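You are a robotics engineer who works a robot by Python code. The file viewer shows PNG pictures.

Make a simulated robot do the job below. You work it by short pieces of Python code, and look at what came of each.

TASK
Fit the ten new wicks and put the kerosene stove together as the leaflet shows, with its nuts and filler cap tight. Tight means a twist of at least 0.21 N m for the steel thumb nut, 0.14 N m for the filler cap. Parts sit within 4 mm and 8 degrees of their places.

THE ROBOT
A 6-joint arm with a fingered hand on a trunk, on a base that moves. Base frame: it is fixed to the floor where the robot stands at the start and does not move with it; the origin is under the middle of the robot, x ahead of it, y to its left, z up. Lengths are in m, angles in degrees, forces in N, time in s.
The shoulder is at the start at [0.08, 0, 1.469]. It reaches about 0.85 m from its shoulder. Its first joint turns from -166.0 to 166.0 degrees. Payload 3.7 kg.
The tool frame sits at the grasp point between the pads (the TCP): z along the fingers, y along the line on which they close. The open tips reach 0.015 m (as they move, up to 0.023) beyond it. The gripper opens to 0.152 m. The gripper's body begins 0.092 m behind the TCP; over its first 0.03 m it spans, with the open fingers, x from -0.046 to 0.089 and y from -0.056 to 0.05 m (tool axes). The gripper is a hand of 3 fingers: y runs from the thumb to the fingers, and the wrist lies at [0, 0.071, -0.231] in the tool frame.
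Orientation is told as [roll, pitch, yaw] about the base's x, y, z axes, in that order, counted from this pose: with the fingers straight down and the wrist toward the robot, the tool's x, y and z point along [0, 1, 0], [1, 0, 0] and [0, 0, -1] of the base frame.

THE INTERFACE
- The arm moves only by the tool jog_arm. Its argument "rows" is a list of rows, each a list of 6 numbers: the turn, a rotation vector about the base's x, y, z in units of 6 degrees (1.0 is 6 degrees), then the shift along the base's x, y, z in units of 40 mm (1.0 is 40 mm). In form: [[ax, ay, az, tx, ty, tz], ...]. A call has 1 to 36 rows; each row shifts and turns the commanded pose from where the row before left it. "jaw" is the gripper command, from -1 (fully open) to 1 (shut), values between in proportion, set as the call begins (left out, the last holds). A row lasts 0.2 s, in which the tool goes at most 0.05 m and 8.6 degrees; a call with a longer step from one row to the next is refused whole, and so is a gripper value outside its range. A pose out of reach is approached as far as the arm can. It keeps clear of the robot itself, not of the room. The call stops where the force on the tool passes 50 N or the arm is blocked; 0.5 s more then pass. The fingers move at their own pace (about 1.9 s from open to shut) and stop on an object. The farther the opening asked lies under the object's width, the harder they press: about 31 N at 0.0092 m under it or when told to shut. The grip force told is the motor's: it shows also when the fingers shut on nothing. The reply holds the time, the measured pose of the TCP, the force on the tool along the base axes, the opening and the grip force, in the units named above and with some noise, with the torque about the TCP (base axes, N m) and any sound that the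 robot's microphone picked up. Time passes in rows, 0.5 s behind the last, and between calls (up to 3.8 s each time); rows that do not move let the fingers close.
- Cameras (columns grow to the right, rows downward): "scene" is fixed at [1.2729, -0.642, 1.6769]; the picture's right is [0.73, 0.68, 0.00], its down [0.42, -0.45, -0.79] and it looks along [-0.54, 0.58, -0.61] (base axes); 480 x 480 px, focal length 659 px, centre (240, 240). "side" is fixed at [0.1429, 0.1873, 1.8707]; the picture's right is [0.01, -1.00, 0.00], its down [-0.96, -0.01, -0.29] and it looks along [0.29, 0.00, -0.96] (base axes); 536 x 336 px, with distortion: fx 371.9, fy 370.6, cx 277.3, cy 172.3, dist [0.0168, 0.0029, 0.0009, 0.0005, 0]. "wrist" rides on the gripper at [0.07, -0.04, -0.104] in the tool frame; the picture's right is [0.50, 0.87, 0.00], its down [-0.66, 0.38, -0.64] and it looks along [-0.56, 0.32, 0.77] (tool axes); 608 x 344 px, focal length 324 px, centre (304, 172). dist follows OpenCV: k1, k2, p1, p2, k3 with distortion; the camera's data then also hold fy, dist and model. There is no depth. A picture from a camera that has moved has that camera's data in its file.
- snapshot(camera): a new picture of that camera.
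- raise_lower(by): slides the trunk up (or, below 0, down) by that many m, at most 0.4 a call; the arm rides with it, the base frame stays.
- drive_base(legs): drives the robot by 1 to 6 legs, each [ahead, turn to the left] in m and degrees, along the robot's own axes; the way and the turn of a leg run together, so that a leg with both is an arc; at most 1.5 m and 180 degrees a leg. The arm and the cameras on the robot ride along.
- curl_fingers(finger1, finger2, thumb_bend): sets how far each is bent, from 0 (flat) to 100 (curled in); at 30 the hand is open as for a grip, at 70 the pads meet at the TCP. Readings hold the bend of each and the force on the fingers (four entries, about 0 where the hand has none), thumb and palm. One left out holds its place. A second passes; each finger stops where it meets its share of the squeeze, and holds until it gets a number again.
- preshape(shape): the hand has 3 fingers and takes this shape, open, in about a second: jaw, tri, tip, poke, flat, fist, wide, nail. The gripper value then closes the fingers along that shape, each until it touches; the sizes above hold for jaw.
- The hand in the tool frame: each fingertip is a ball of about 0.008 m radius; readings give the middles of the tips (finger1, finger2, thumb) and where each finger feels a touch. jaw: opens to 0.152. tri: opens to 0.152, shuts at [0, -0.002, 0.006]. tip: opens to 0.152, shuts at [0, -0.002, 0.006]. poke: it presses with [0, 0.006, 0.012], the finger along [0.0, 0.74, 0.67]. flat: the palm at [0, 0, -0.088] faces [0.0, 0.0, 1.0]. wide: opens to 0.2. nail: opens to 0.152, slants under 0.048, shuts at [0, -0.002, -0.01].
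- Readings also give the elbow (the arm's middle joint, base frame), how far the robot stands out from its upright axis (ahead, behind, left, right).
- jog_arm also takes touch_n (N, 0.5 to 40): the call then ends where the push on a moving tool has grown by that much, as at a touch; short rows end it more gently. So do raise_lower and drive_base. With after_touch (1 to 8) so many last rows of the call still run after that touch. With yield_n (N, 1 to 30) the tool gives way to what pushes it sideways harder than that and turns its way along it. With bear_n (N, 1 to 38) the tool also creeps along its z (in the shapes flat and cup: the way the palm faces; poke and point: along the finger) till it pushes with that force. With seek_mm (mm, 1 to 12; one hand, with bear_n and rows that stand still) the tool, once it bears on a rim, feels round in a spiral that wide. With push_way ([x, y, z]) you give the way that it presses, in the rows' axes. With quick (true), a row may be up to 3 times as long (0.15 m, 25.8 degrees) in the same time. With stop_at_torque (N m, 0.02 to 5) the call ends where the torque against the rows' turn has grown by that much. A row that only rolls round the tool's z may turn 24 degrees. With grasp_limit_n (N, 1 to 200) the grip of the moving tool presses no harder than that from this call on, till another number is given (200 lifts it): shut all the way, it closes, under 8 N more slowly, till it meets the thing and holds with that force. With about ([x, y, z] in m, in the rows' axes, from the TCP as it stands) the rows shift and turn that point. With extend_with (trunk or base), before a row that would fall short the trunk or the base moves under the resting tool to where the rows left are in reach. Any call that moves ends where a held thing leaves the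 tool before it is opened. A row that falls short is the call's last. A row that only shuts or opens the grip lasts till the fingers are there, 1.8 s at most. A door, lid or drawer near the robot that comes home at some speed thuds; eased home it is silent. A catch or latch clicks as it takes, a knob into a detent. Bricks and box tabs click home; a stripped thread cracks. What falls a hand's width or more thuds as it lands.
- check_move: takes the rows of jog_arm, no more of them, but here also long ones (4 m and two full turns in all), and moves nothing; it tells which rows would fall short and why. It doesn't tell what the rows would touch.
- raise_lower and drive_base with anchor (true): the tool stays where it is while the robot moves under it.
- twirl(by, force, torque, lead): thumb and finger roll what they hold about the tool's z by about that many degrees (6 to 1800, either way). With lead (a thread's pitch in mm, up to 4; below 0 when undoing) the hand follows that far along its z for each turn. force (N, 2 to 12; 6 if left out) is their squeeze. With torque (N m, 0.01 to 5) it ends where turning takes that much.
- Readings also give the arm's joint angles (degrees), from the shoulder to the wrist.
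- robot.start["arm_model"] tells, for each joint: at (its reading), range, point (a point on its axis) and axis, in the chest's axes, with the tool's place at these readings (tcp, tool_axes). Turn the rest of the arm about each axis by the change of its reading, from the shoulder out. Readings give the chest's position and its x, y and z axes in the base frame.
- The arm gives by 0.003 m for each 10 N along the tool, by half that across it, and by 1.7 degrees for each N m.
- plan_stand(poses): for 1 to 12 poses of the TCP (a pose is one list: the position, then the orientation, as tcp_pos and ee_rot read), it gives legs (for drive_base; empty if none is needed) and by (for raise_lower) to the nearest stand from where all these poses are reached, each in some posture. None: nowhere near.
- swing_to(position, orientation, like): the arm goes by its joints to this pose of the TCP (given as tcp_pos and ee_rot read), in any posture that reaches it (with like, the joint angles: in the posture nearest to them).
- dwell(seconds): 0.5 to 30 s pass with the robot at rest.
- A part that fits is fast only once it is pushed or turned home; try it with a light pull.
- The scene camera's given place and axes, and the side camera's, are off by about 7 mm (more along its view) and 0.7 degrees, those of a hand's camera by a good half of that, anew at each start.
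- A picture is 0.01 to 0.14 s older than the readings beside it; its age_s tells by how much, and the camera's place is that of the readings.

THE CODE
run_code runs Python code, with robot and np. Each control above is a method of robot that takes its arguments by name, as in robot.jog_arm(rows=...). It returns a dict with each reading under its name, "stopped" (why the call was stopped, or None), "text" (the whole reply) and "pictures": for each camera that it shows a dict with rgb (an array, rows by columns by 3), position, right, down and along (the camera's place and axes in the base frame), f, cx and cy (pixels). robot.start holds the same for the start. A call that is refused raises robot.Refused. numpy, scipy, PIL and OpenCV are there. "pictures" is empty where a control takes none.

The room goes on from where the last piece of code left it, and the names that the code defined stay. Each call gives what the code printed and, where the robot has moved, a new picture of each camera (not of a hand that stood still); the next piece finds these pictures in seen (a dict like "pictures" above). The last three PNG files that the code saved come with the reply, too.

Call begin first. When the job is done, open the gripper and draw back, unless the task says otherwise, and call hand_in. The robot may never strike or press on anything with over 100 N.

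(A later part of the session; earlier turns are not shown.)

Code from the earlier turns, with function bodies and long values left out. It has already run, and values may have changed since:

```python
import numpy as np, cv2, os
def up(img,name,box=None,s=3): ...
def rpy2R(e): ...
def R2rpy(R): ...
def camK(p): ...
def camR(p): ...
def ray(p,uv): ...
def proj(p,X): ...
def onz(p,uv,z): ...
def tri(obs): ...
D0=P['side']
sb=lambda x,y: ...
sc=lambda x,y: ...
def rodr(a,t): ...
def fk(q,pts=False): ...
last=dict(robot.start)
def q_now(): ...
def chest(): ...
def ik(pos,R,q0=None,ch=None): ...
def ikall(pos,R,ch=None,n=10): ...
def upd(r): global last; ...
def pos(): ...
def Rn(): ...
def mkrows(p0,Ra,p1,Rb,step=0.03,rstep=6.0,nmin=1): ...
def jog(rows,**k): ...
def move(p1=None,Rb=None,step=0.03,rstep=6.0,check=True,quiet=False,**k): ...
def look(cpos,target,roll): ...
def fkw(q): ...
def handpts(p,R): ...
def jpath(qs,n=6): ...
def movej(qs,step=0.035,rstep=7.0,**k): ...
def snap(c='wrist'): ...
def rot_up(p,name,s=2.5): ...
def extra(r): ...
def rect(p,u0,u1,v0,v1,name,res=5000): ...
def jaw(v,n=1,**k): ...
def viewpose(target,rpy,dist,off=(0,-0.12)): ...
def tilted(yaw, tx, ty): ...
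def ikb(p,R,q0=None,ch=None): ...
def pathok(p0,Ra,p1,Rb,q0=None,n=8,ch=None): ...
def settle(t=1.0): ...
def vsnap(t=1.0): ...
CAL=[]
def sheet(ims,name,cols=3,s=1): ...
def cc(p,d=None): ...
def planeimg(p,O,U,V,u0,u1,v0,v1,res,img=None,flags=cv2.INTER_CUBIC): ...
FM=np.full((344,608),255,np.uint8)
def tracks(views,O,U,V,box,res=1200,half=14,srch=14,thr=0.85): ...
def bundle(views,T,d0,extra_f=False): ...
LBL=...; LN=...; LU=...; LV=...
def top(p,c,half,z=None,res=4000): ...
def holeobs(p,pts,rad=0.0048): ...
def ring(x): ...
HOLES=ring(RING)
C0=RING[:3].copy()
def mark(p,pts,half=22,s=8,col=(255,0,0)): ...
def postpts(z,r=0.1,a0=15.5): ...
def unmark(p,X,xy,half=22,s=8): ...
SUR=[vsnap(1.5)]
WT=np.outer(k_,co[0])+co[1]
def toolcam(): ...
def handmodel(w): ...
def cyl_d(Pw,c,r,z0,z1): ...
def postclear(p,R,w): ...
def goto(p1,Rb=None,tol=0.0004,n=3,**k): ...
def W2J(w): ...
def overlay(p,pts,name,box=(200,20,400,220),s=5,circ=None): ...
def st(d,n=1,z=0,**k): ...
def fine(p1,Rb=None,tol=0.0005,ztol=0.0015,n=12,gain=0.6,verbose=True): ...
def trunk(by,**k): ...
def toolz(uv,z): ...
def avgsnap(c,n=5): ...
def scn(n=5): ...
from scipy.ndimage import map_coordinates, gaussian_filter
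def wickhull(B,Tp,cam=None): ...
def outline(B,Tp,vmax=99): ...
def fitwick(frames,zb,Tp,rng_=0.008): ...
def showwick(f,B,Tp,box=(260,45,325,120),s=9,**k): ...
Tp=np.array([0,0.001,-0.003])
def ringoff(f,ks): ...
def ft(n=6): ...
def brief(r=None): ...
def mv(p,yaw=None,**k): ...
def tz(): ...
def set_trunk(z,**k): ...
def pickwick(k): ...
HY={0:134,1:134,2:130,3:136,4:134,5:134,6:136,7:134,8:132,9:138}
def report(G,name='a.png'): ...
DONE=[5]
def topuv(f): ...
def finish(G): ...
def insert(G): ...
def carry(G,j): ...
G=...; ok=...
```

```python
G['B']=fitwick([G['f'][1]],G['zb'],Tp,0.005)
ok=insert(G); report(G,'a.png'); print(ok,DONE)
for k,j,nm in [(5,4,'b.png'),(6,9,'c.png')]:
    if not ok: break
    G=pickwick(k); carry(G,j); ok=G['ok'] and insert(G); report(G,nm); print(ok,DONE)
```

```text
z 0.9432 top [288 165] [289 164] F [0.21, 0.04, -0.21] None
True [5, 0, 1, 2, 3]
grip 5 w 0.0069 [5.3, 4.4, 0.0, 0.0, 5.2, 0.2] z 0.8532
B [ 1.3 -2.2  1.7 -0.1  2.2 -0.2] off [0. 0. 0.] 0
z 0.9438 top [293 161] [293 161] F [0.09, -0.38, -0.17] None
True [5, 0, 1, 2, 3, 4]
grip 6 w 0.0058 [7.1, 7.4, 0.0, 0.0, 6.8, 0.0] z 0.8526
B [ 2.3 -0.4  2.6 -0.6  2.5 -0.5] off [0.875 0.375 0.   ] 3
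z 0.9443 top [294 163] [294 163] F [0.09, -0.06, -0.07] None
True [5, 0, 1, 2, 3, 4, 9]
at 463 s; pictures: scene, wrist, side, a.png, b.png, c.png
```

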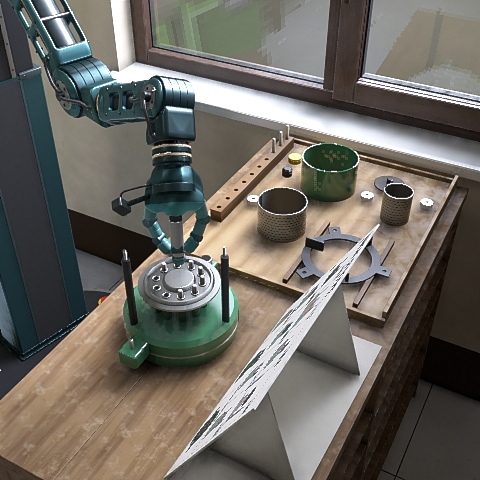

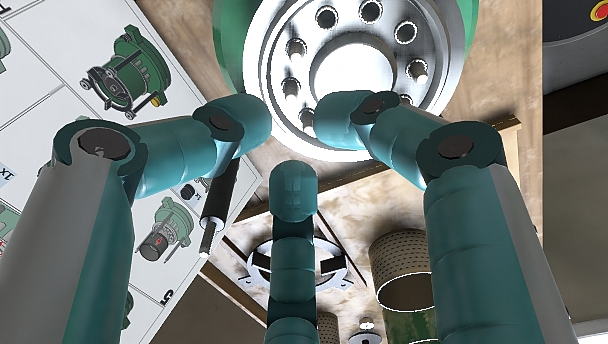

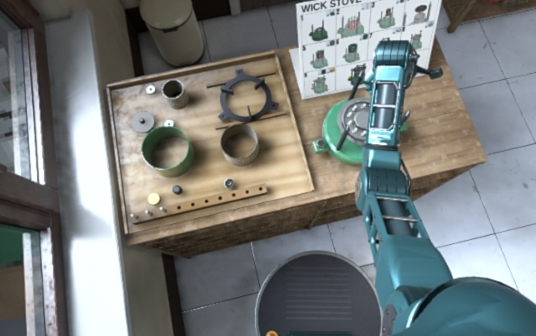

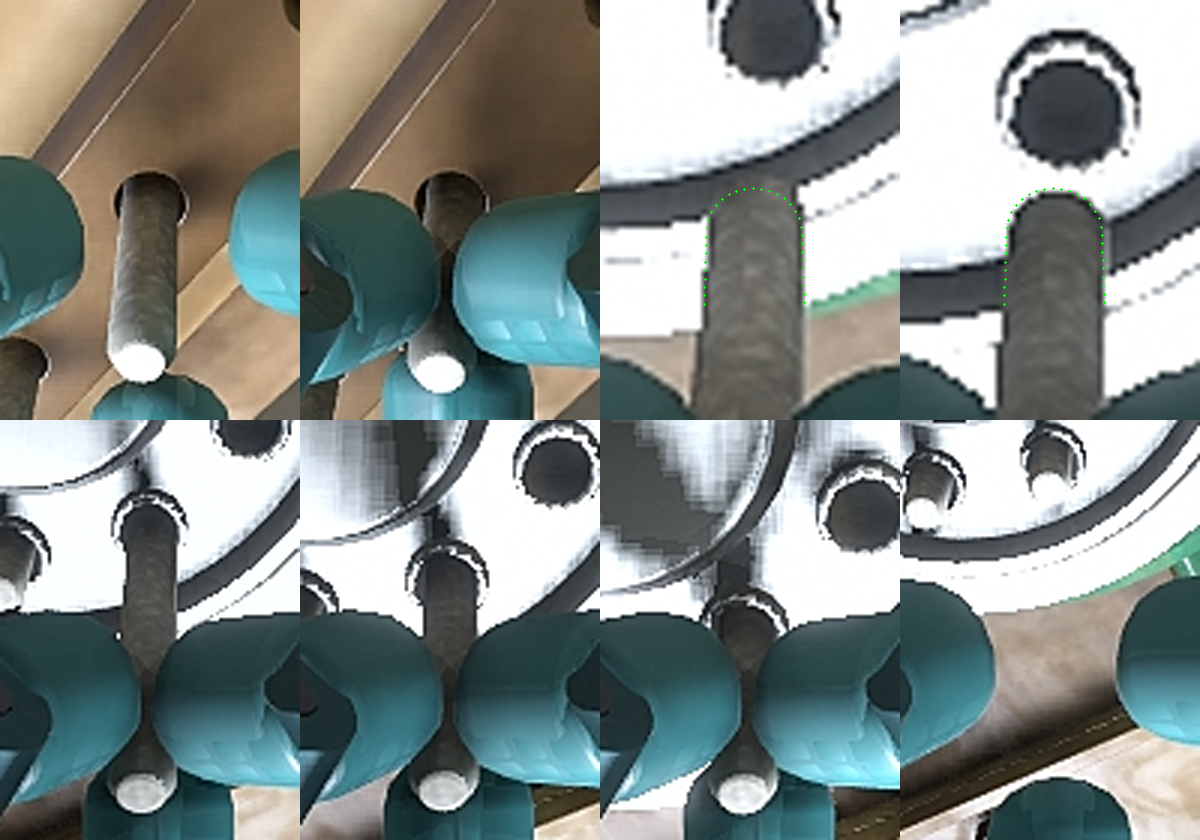

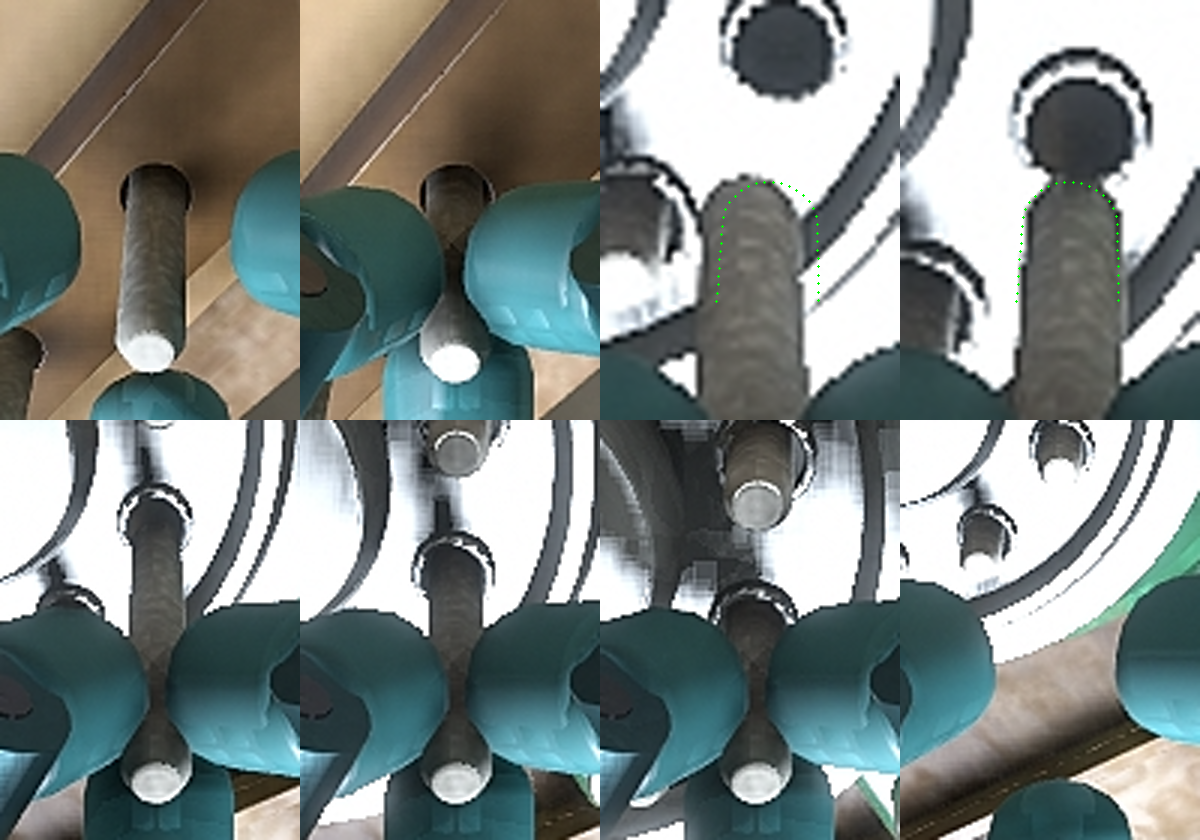

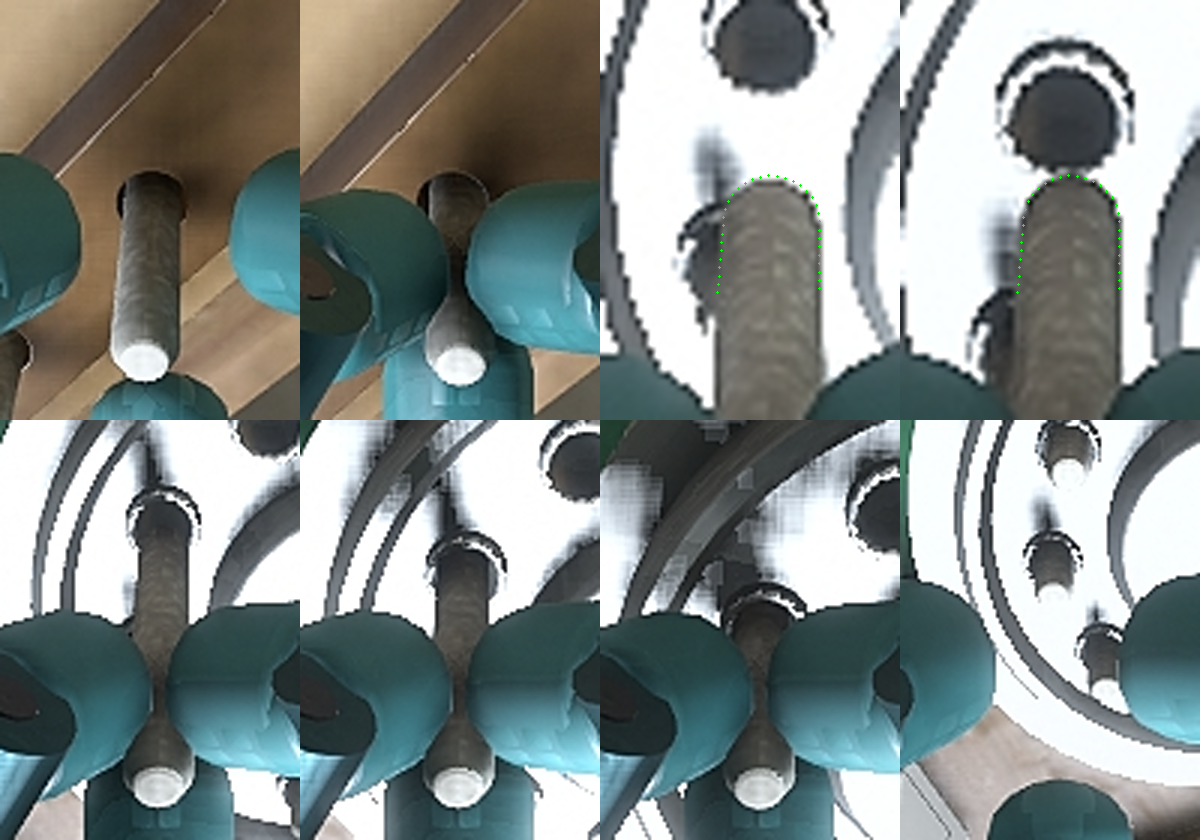

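```python
def lineplane(p,uv1,uv2):
    o,a=ray(p,uv1);_,b=ray(p,uv2);n=np.cross(a,b);n/=np.linalg.norm(n);return n,n@o
s0=scn(2)
for z in (0.85,0.9,0.95,1.0):
    a=[onz(s0,uv,z) for uv in((102,78),(470,165))]; b=[onz(D0,uv,z) for uv in((104,60),(125,240))]
    print(z,[round(float(x@[-0.244,0.97,0]),3) for x in a+b], 'w9',WT[9]@[-0.244,0.97,0])
up(s0['rgb'],'b.png',(80,40,480,240),4)
G=pickwick(7); carry(G,8); ok=G['ok'] and insert(G); report(G,'a.png'); print(ok,DONE)
```

```text
0.85 [0.5, 0.521, 0.521, 0.522] w9 0.48448689273404555
0.9 [0.413, 0.433, 0.502, 0.504] w9 0.48448689273404555
0.95 [0.327, 0.345, 0.484, 0.485] w9 0.48448689273404555
1.0 [0.24, 0.257, 0.466, 0.467] w9 0.48448689273404555
grip 7 w 0.0081 [6.4, 6.5, 0.1, 0.0, 6.1, 0.1] z 0.8531
B [ 0.6 -1.3  2.5 -1.1  2.2 -0.4] off [0.0625 1.75   0.    ] 2
False [5, 0, 1, 2, 3, 4, 9]
at 493 s; pictures: scene, wrist, side, b.png, a.png
```

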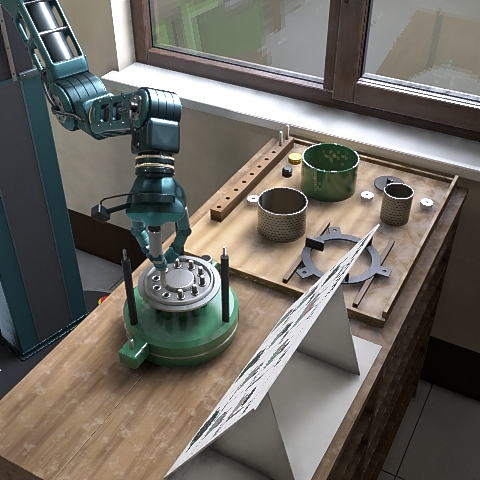

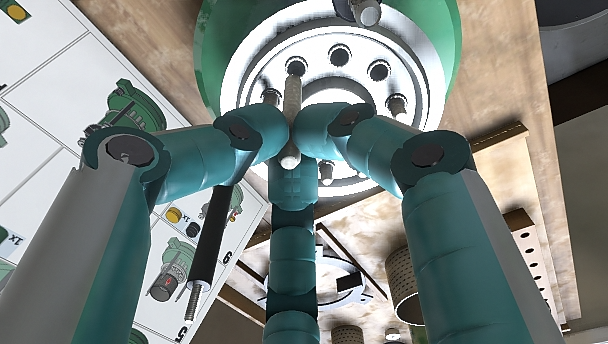

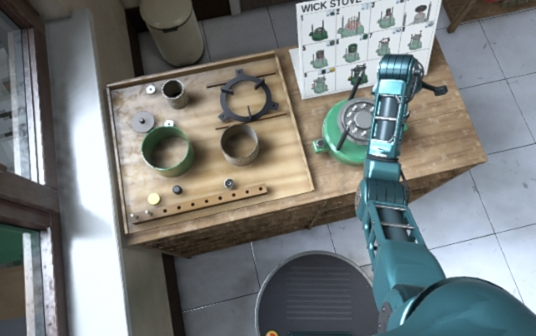

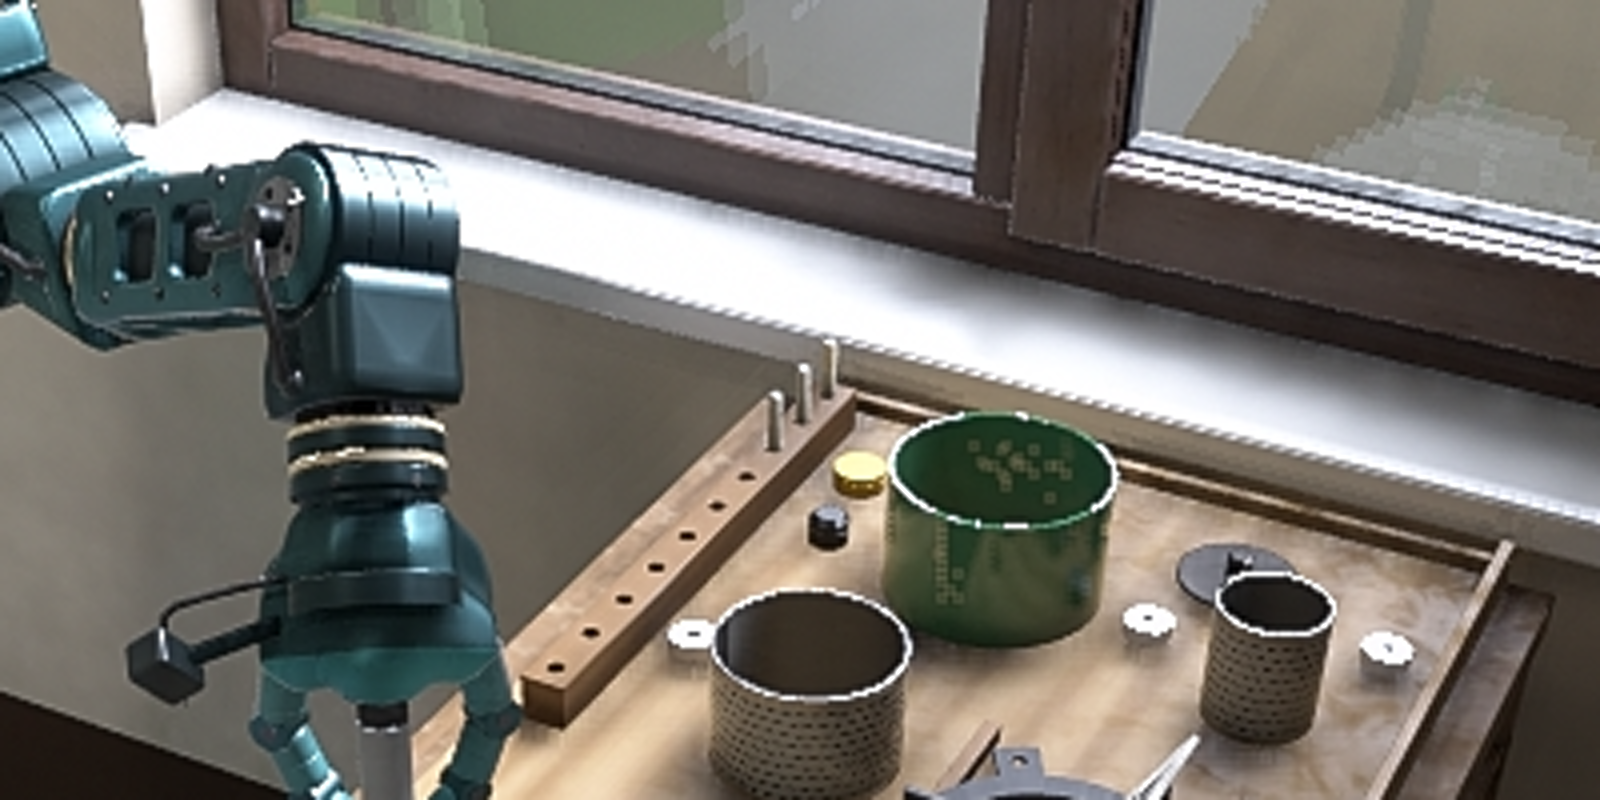

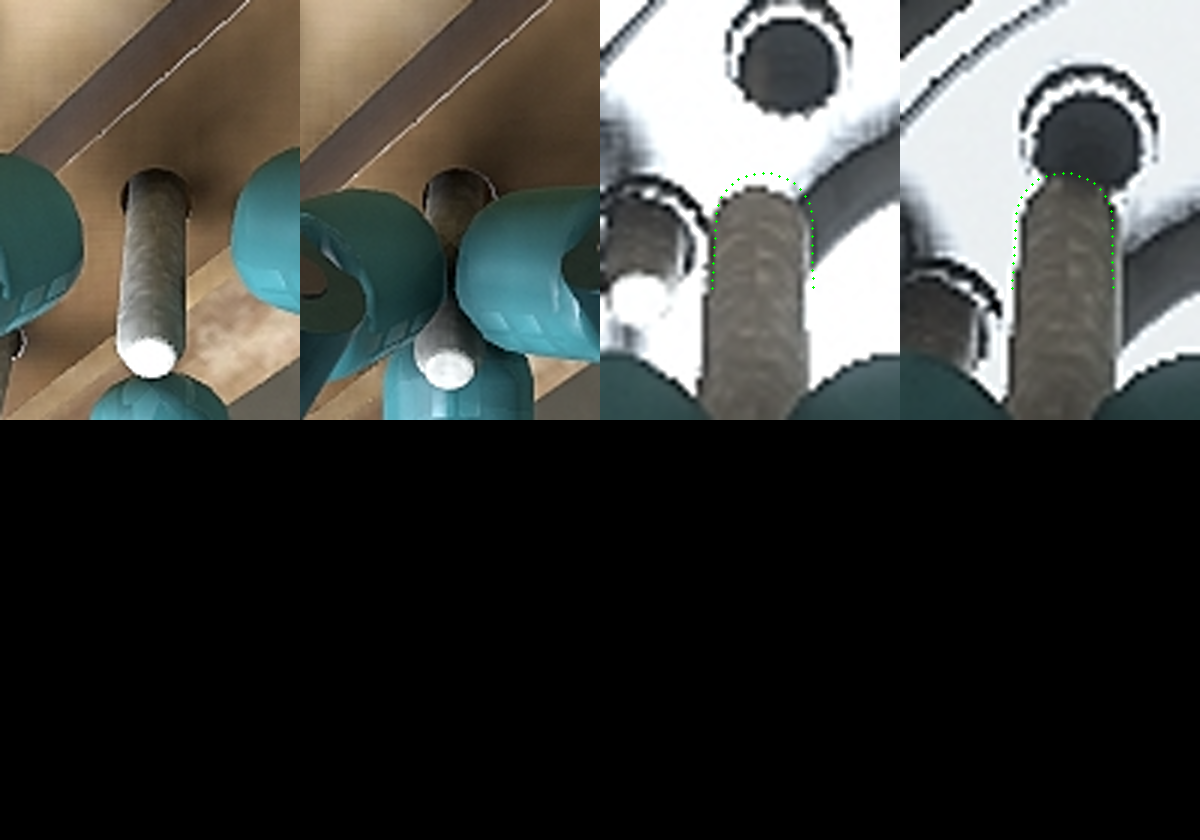

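```python
def remeasure(G):
    trunk(HOLES[0][2]+G['zb']+0.03-pos()[2]); f1=vsnap(0.8); f2=vsnap(0.8)
    Bs=np.array([fitwick([f],G['zb'],Tp,0.006) for f in (f1,f2)]); p=cc(f2); o=holeobs(p,HOLES[[G['j']]])
    off=onz(p,o[0],HOLES[0][2])-HOLES[G['j']] if o else G['off']
    print('B',Bs*1000,'off',off*1000,ringoff(f2,[i for i in range(10) if i not in DONE]))
    G.update(B=Bs.mean(0),f=(f1,f2),off=off,ok=np.linalg.norm(Bs[0]-Bs[1])<0.0008)
remeasure(G); ok=G['ok'] and insert(G); report(G,'a.png'); print(ok,DONE)
if ok:
    G=pickwick(8); carry(G,7)
    if not G['ok']: remeasure(G)
    ok=G['ok'] and insert(G); report(G,'b.png'); print(ok,DONE)
```

```text
B [[ 1.3 -0.5 64.2]
 [ 1.4 -0.5 64.2]] off [0.0625 1.75   0.    ] (array([-0.0024, -0.0001,  0.    ]), 1)
z 0.9442 top [291 164] [291 164] F [-0.06, -0.07, 0.12] None
True [5, 0, 1, 2, 3, 4, 9, 8]
grip 8 w 0.0047 [7.0, 7.0, 0.0, 0.1, 7.1, 0.0] z 0.8515
B [ 3.8 -1.3  2.3 -0.4  2.8 -0. ] off [0.75 0.75 0.  ] 1
z 0.9417 top [292 164] [293 164] F [0.05, -0.09, -0.19] None
True [5, 0, 1, 2, 3, 4, 9, 8, 7]
at 549 s; pictures: scene, wrist, side, a.png, b.png
```

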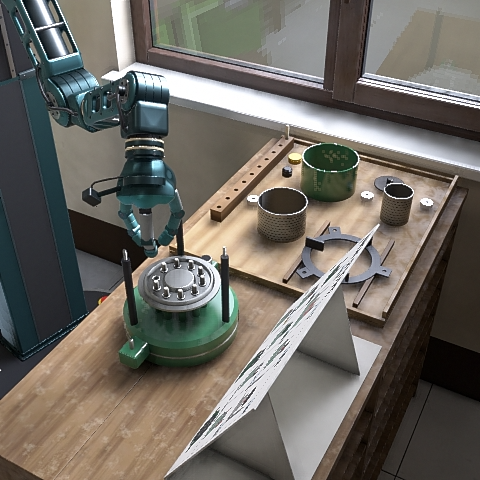

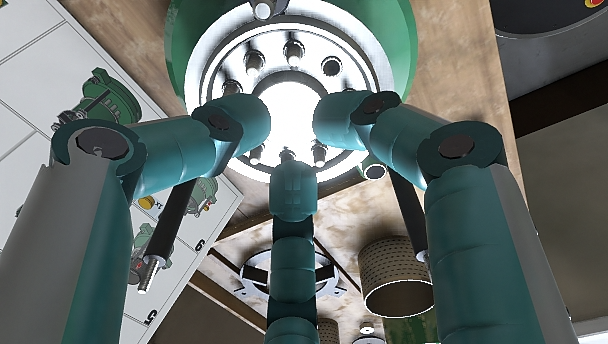

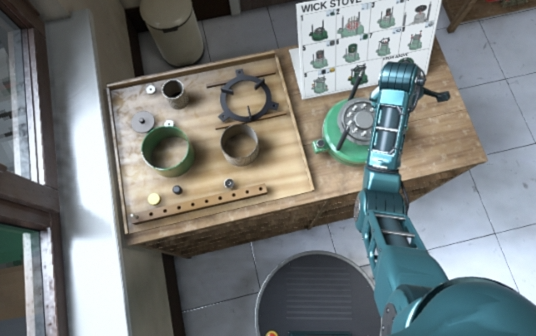

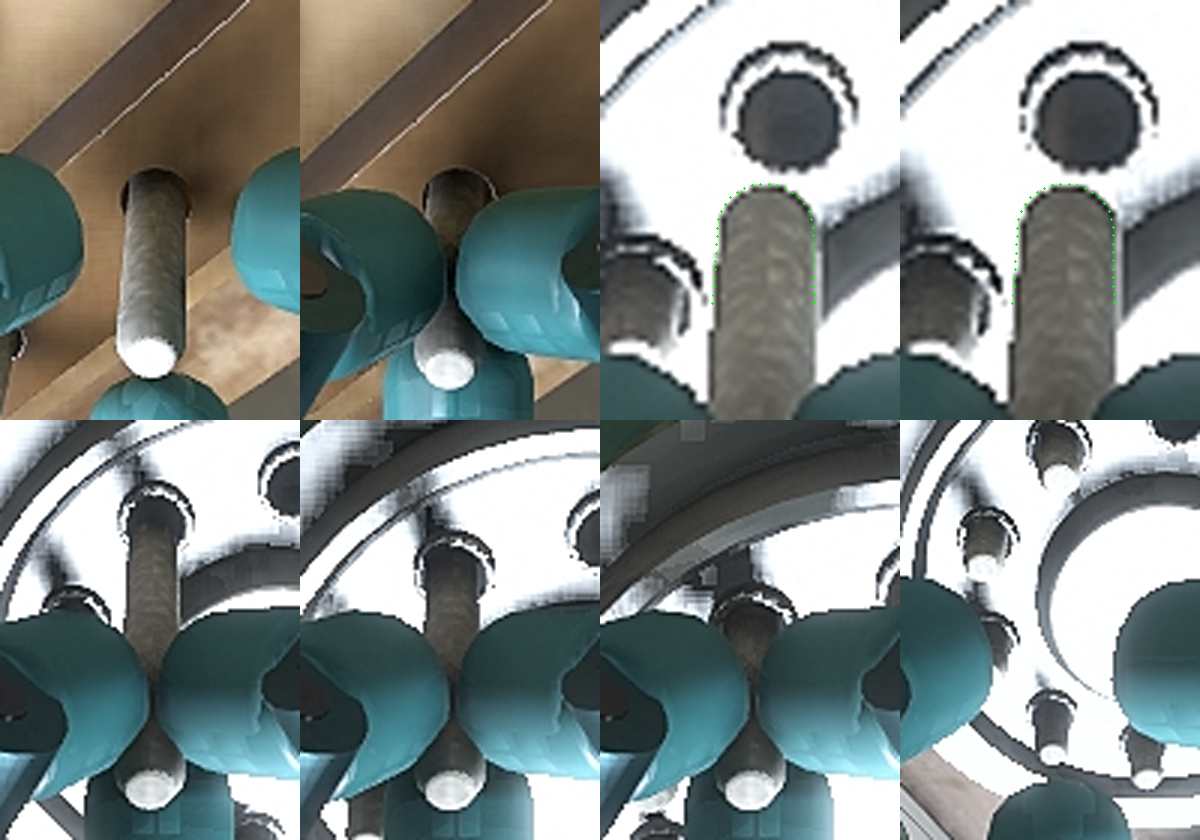

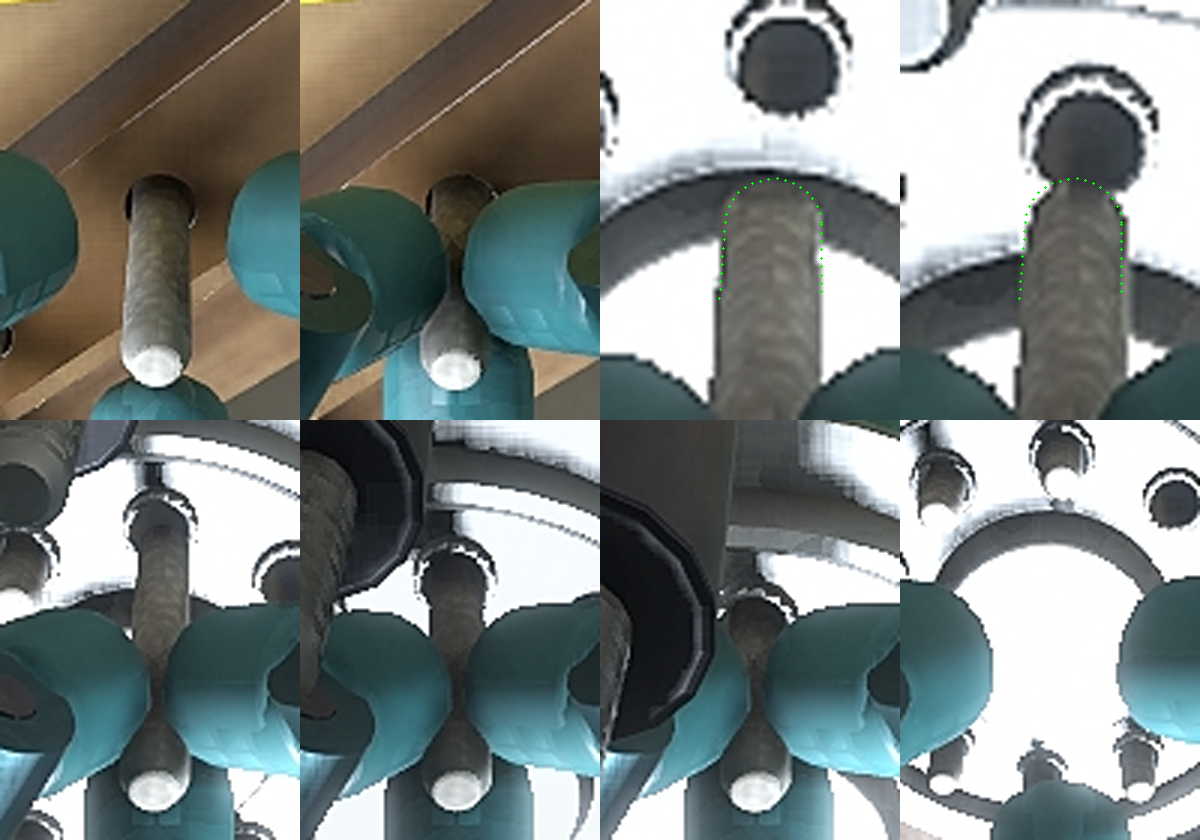

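```python
G=pickwick(9); carry(G,6)
if not G['ok']: remeasure(G)
ok=G['ok'] and insert(G); report(G,'a.png'); print(ok,DONE)
if ok:
    mv([pos()[0],pos()[1],1.05]); mv([0.50,-0.13,1.05],125); f=vsnap(1); s2=scn()
    tops=HOLES+[0,0,0.0144]
    overlay(s2,tops,'b.png',box=(130,240,230,320),s=10); u_,v_=proj(cc(f),C0)[0].astype(int); overlay(cc(f),tops,'c.png',box=(u_-90,max(0,v_-80),u_+90,v_+80),s=6)
```

```text
grip 9 w 0.0122 [4.7, 4.7, 0.0, 0.0, 4.9, 0.1] z 0.8532
B [ 3.  -0.   2.3  0.4  2.5  0.2] off [-0.75   1.125  0.   ] 1
z 0.9441 top [292 159] [292 159] F [0.15, 0.16, 0.1] None
True [5, 0, 1, 2, 3, 4, 9, 8, 7, 6]
at 595 s; pictures: scene, wrist, side, a.png, b.png, c.png
```

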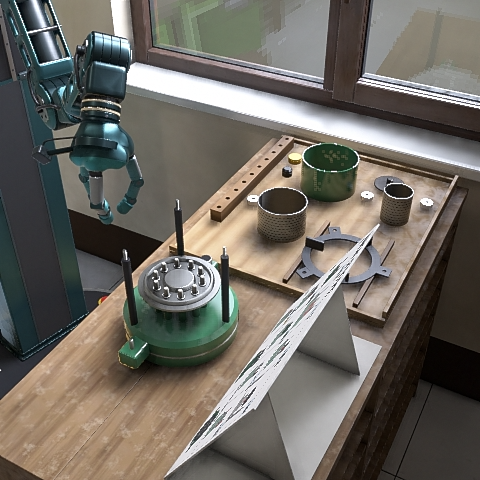

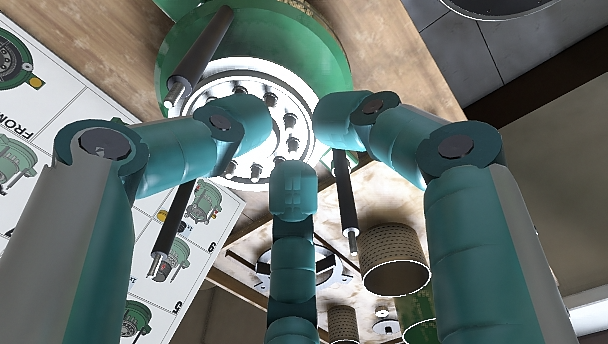

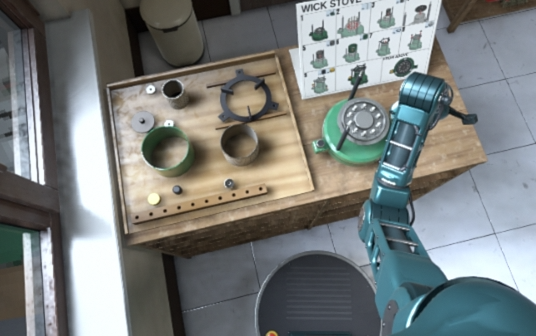

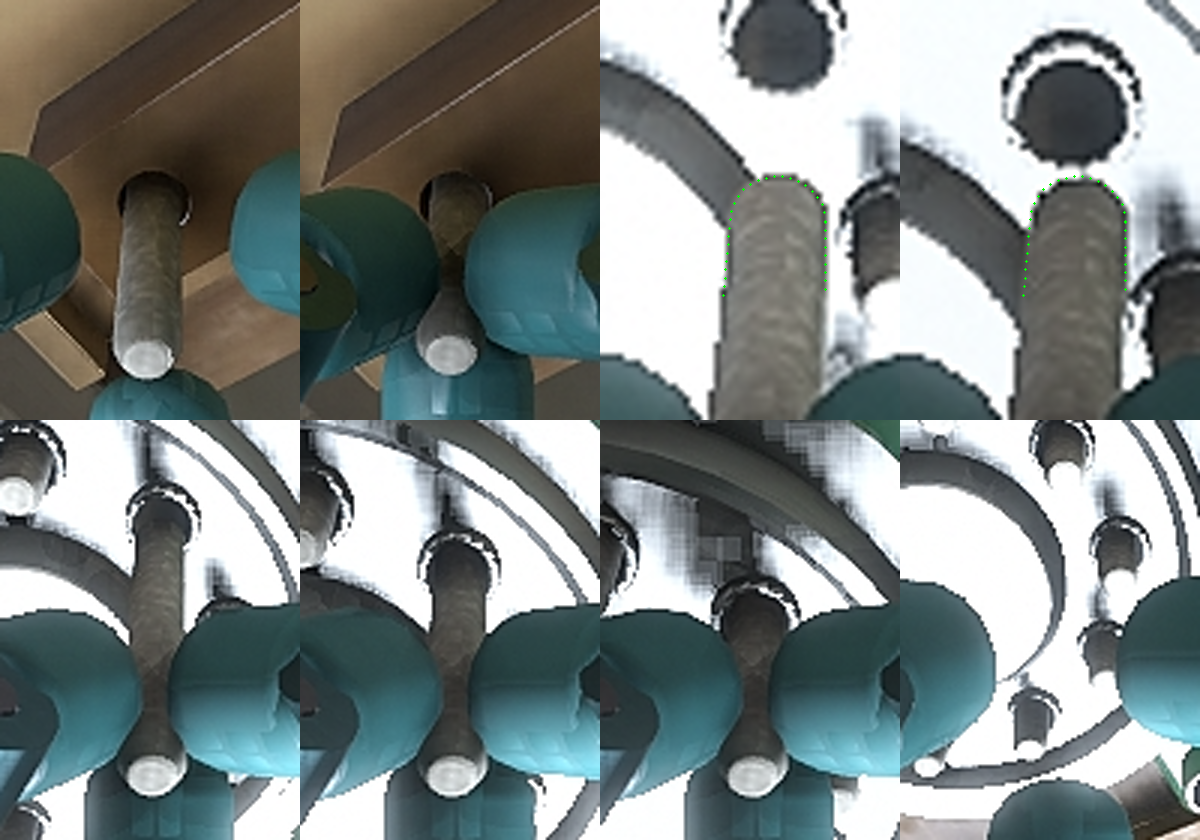

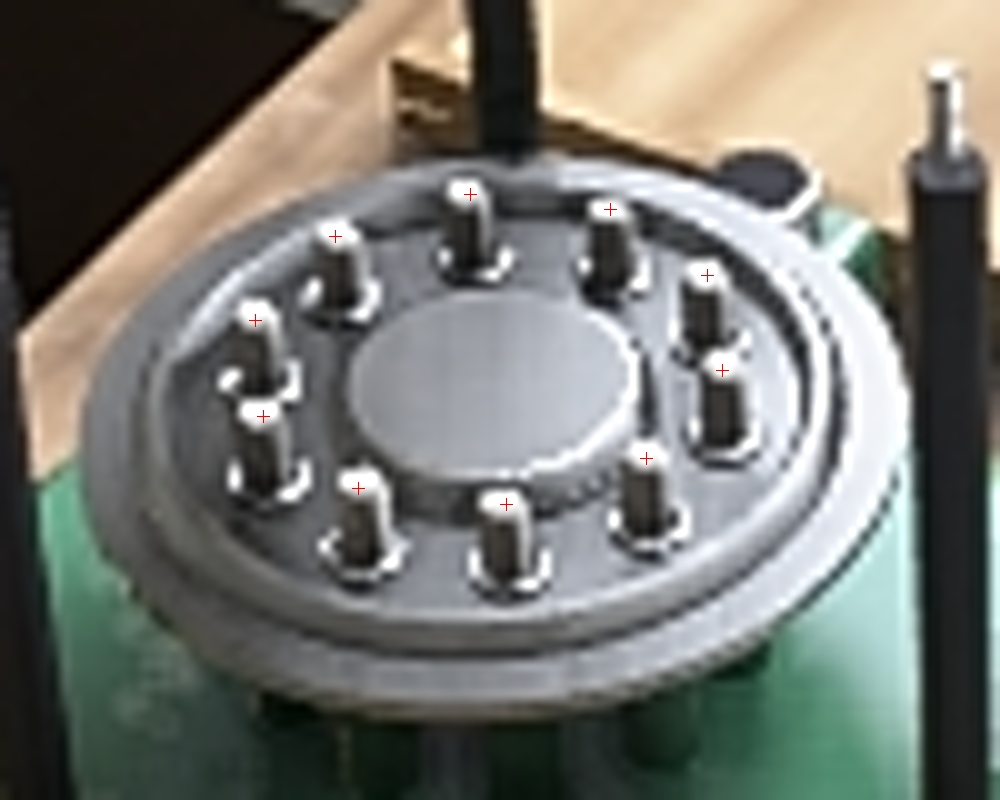

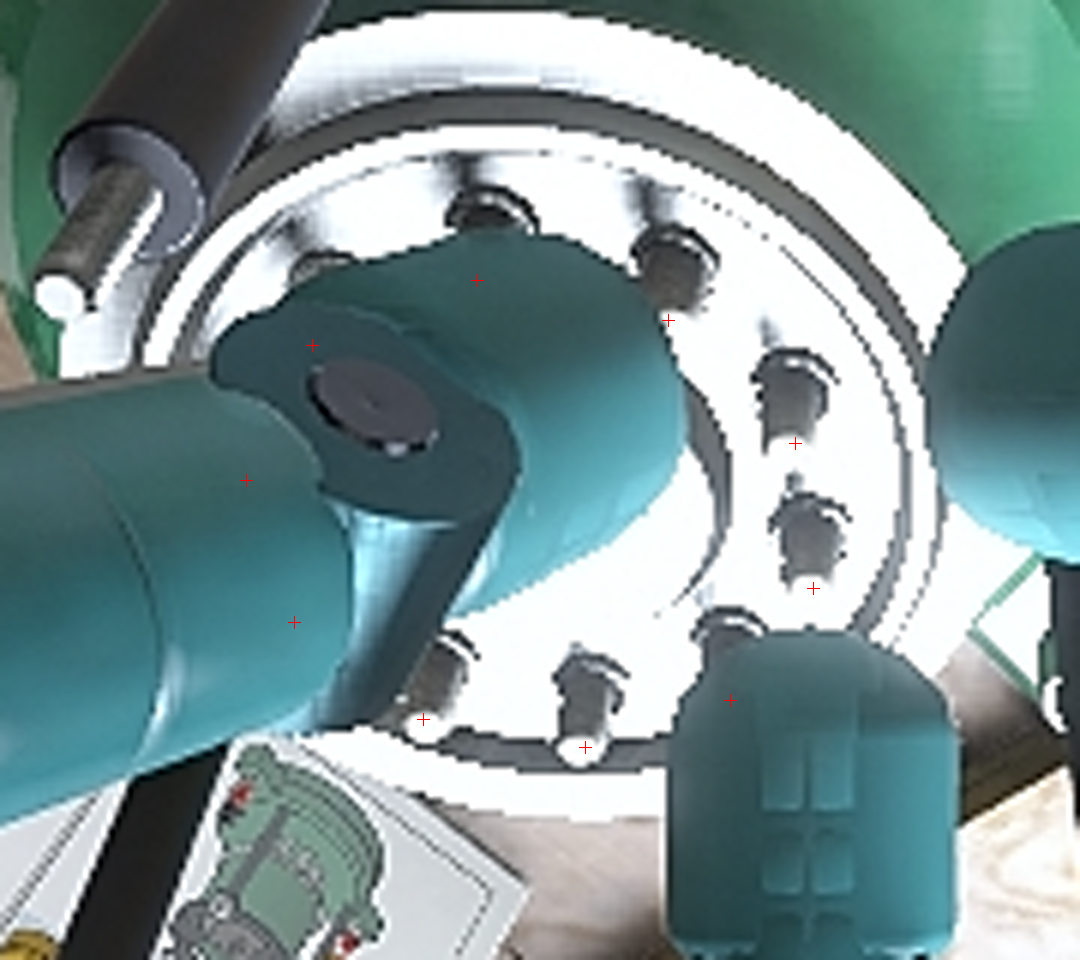

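```python
mv([0.54,-0.08,1.05],134); jaw(1,2,grasp_limit_n=25)
mv(HOLES[5]+[0,0,0.06],134); fine(HOLES[5]+[0,0,0.045],tol=0.0006,ztol=0.003)
trunk(0.925-pos()[2])
for i in range(8):
    trunk(-0.002); settle(0.8); print(pos(),last['mean force'],last['finger forces'])
    if last['mean force'][2]>14: break
set_trunk(1.40); upd(robot.preshape(shape='tip')) if False else None
mv([pos()[0],pos()[1],1.07]); jaw(-1,2)
s3=scn(); overlay(s3,tops,'b.png',box=(130,240,230,320),s=8)
tg=LBL+LU*0.27+LV*0.215
cp=tg+np.array([-0.72,-0.165,0.675])*0.225
p,R=look(cp,tg,112); h=handpts(p,R); print(p,ikb(p,R),'\n',h,(h-LBL)@LN)
```

```text
fine err [ 0.3 -0.1  0.3] it 1
[ 0.5381 -0.0642  0.926 ] [-0.45, 0.24, 6.01] [0.0, 0.1, 0.1, 0.1, 0.0, 0.0]
[ 0.5382 -0.0641  0.9257] [-0.89, 0.38, 9.54] [0.0, 0.1, 0.1, 0.0, 0.1, 0.0]
[ 0.5388 -0.0643  0.9252] [-0.82, 0.06, 11.84] [0.0, 0.0, 0.0, 0.0, 0.0, 0.1]
[ 0.5389 -0.0642  0.9251] [-1.88, 0.71, 15.31] [0.1, 0.1, 0.0, 0.1, 0.0, 0.0]
[ 0.8027 -0.1471  1.0399] (array([ -0.159 ,  60.6154,  13.4891, -97.5641, -48.6291, -63.2366]), 0.0819665116325167) 
 [[ 0.7354 -0.1685  0.9943]
 [ 0.8486 -0.0801  1.0163]
 [ 0.8354 -0.2016  1.095 ]
 [ 0.7554 -0.1029  1.1024]
 [ 0.706  -0.17    1.1326]
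 [ 0.6561  0.01    1.1504]] [0.1305 0.0281 0.1012 0.1539 0.2236 0.2401]
at 608 s; pictures: scene, wrist, side, b.png
```

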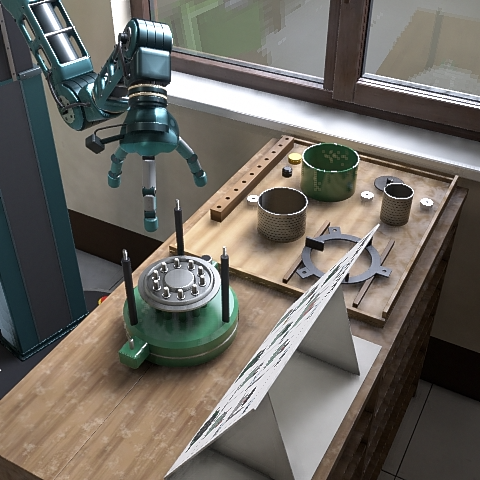

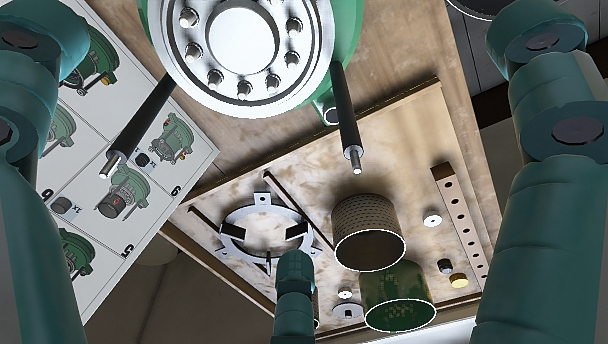

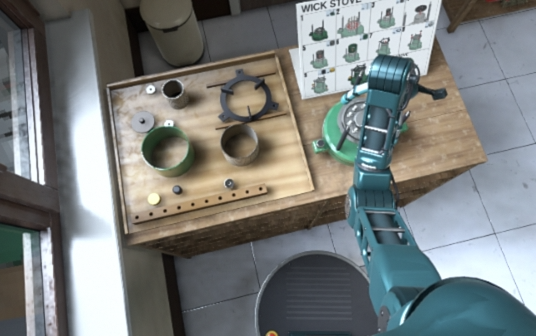

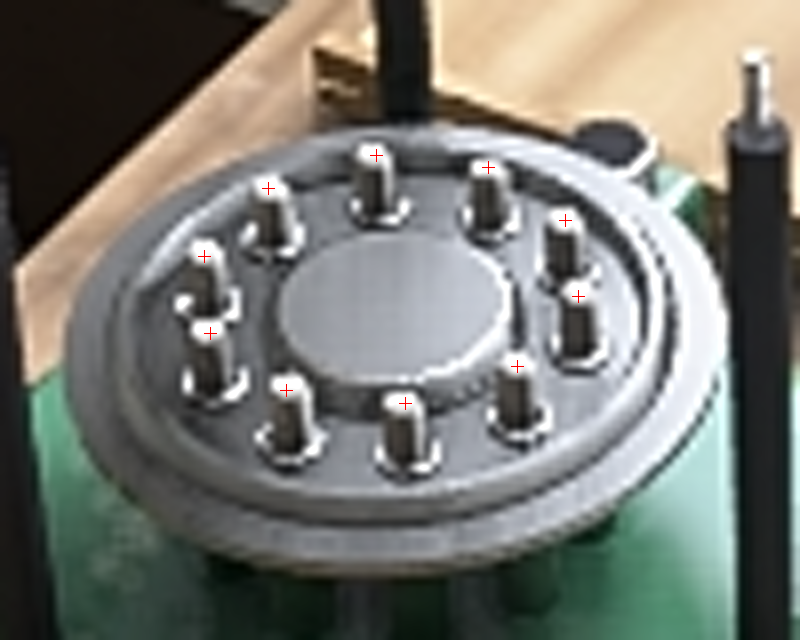

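```python
from scipy.optimize import minimize
def pj(p,X):
    c=(np.asarray(X)-p['position'])@camR(p); return c[:,:2]/c[:,2:]*p['f']+[p['cx'],p['cy']]
ang=np.linspace(0,2*np.pi,120,endpoint=False); CIR=np.c_[np.cos(ang),np.sin(ang),0*ang]
def fitrim(views,x0,mode='ridge',fix=(),masks=None,sigs=(2.0,1.2,0.7)):
    x=np.array(x0,float); free=[i for i in range(4) if i not in fix]
    for sg in sigs:
        Is=[]
        for p in views:
            g=p['rgb'].astype(float).mean(2)
            if mode=='ridge': Is.append(gaussian_filter(g,sg)-gaussian_filter(g,sg*2.2))
            else: Is.append(np.sqrt(np.hypot(gaussian_filter(g,sg,order=(0,1)),gaussian_filter(g,sg,order=(1,0)))))
        def f(y):
            xx=x.copy();xx[free]=x[free]+y*1e-3;s=0
            for n_,(p,I) in enumerate(zip(views,Is)):
                uv=pj(p,xx[:3]+xx[3]*CIR); m=map_coordinates(FM if masks is None else masks[n_],[uv[:,1],uv[:,0]],order=0)>0
                s+=(map_coordinates(I,[uv[:,1],uv[:,0]],order=1)*m).sum()
            return -s
        r=minimize(f,np.zeros(len(free)),method='Nelder-Mead',options=dict(initial_simplex=np.vstack([np.zeros(len(free)),np.eye(len(free))*sg*1.5]),xatol=0.02,fatol=0.1)); x[free]+=r.x*1e-3
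    return x
ss=[cc(p) for p in SUR]; vs=[cc(p) for p in CAL]
MID=fitrim([ss[0],ss[1],ss[8],ss[6],vs[4],vs[8]],[0.526,0.292,0.861,0.057]);print(MID)
GRN=fitrim([ss[0],ss[7],ss[6],ss[5],ss[1]],[0.499,0.50,0.871,0.066]);print(GRN)
INN=fitrim([ss[7],ss[8],ss[0],vs[8]],[0.690,0.50,0.864,0.032]);print(INN)
def ov(p,circ,pts=[],s=4,pad=12,size=None):
    uv=np.vstack([pj(p,np.array(c)+r*CIR) for c,r in circ]); c=(uv.min(0)+uv.max(0))/2; h=(uv.max(0)-uv.min(0)).max()/2+pad
    n=size or 560; k=n/(2*h); M=np.array([[1/k,0,c[0]-h],[0,1/k,c[1]-h]])
    im=cv2.warpAffine(p['rgb'],M,(n,n),flags=cv2.INTER_CUBIC|cv2.WARP_INVERSE_MAP); f=lambda uv:(uv-(c-h))*k
    for c_,r in circ:
        for q_ in f(pj(p,np.array(c_)+r*CIR[::2])): cv2.circle(im,tuple(np.round(q_*16).astype(int).tolist()),16,(255,0,255),-1,cv2.LINE_AA,4)
    for X in pts: cv2.drawMarker(im,tuple(np.round(f(pj(p,[X])[0])).astype(int).tolist()),(255,0,0),cv2.MARKER_CROSS,12,1)
    return im
ZF=0.784
cyl=lambda x:[(x[:3],x[3]),([x[0],x[1],ZF],x[3]+0.0008)]
sheet([ov(ss[8],cyl(MID)),ov(ss[7],cyl(GRN)),ov(ss[8],cyl(INN)),ov(ss[0],cyl(MID)),ov(ss[6],cyl(GRN)),ov(ss[7],cyl(INN))],'a.png')
# radial profile of the plate
circs=[([C0[0],C0[1],z],r) for z,r in [(0.8906,0.031),(0.9006,0.027),(0.8906,0.059),(0.8976,0.0605),(0.8976,0.0625),(0.8906,0.0645),(0.8906,0.075)]]
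sheet([ov(vs[6],circs,size=850),ov(vs[3],circs,size=850)],'b.png',2)
```

```text
[0.526  0.2919 0.8607 0.0534]
[0.5007 0.5009 0.8703 0.066 ]
[0.6916 0.4981 0.8606 0.0317]
at 608 s; pictures: a.png, b.png
```

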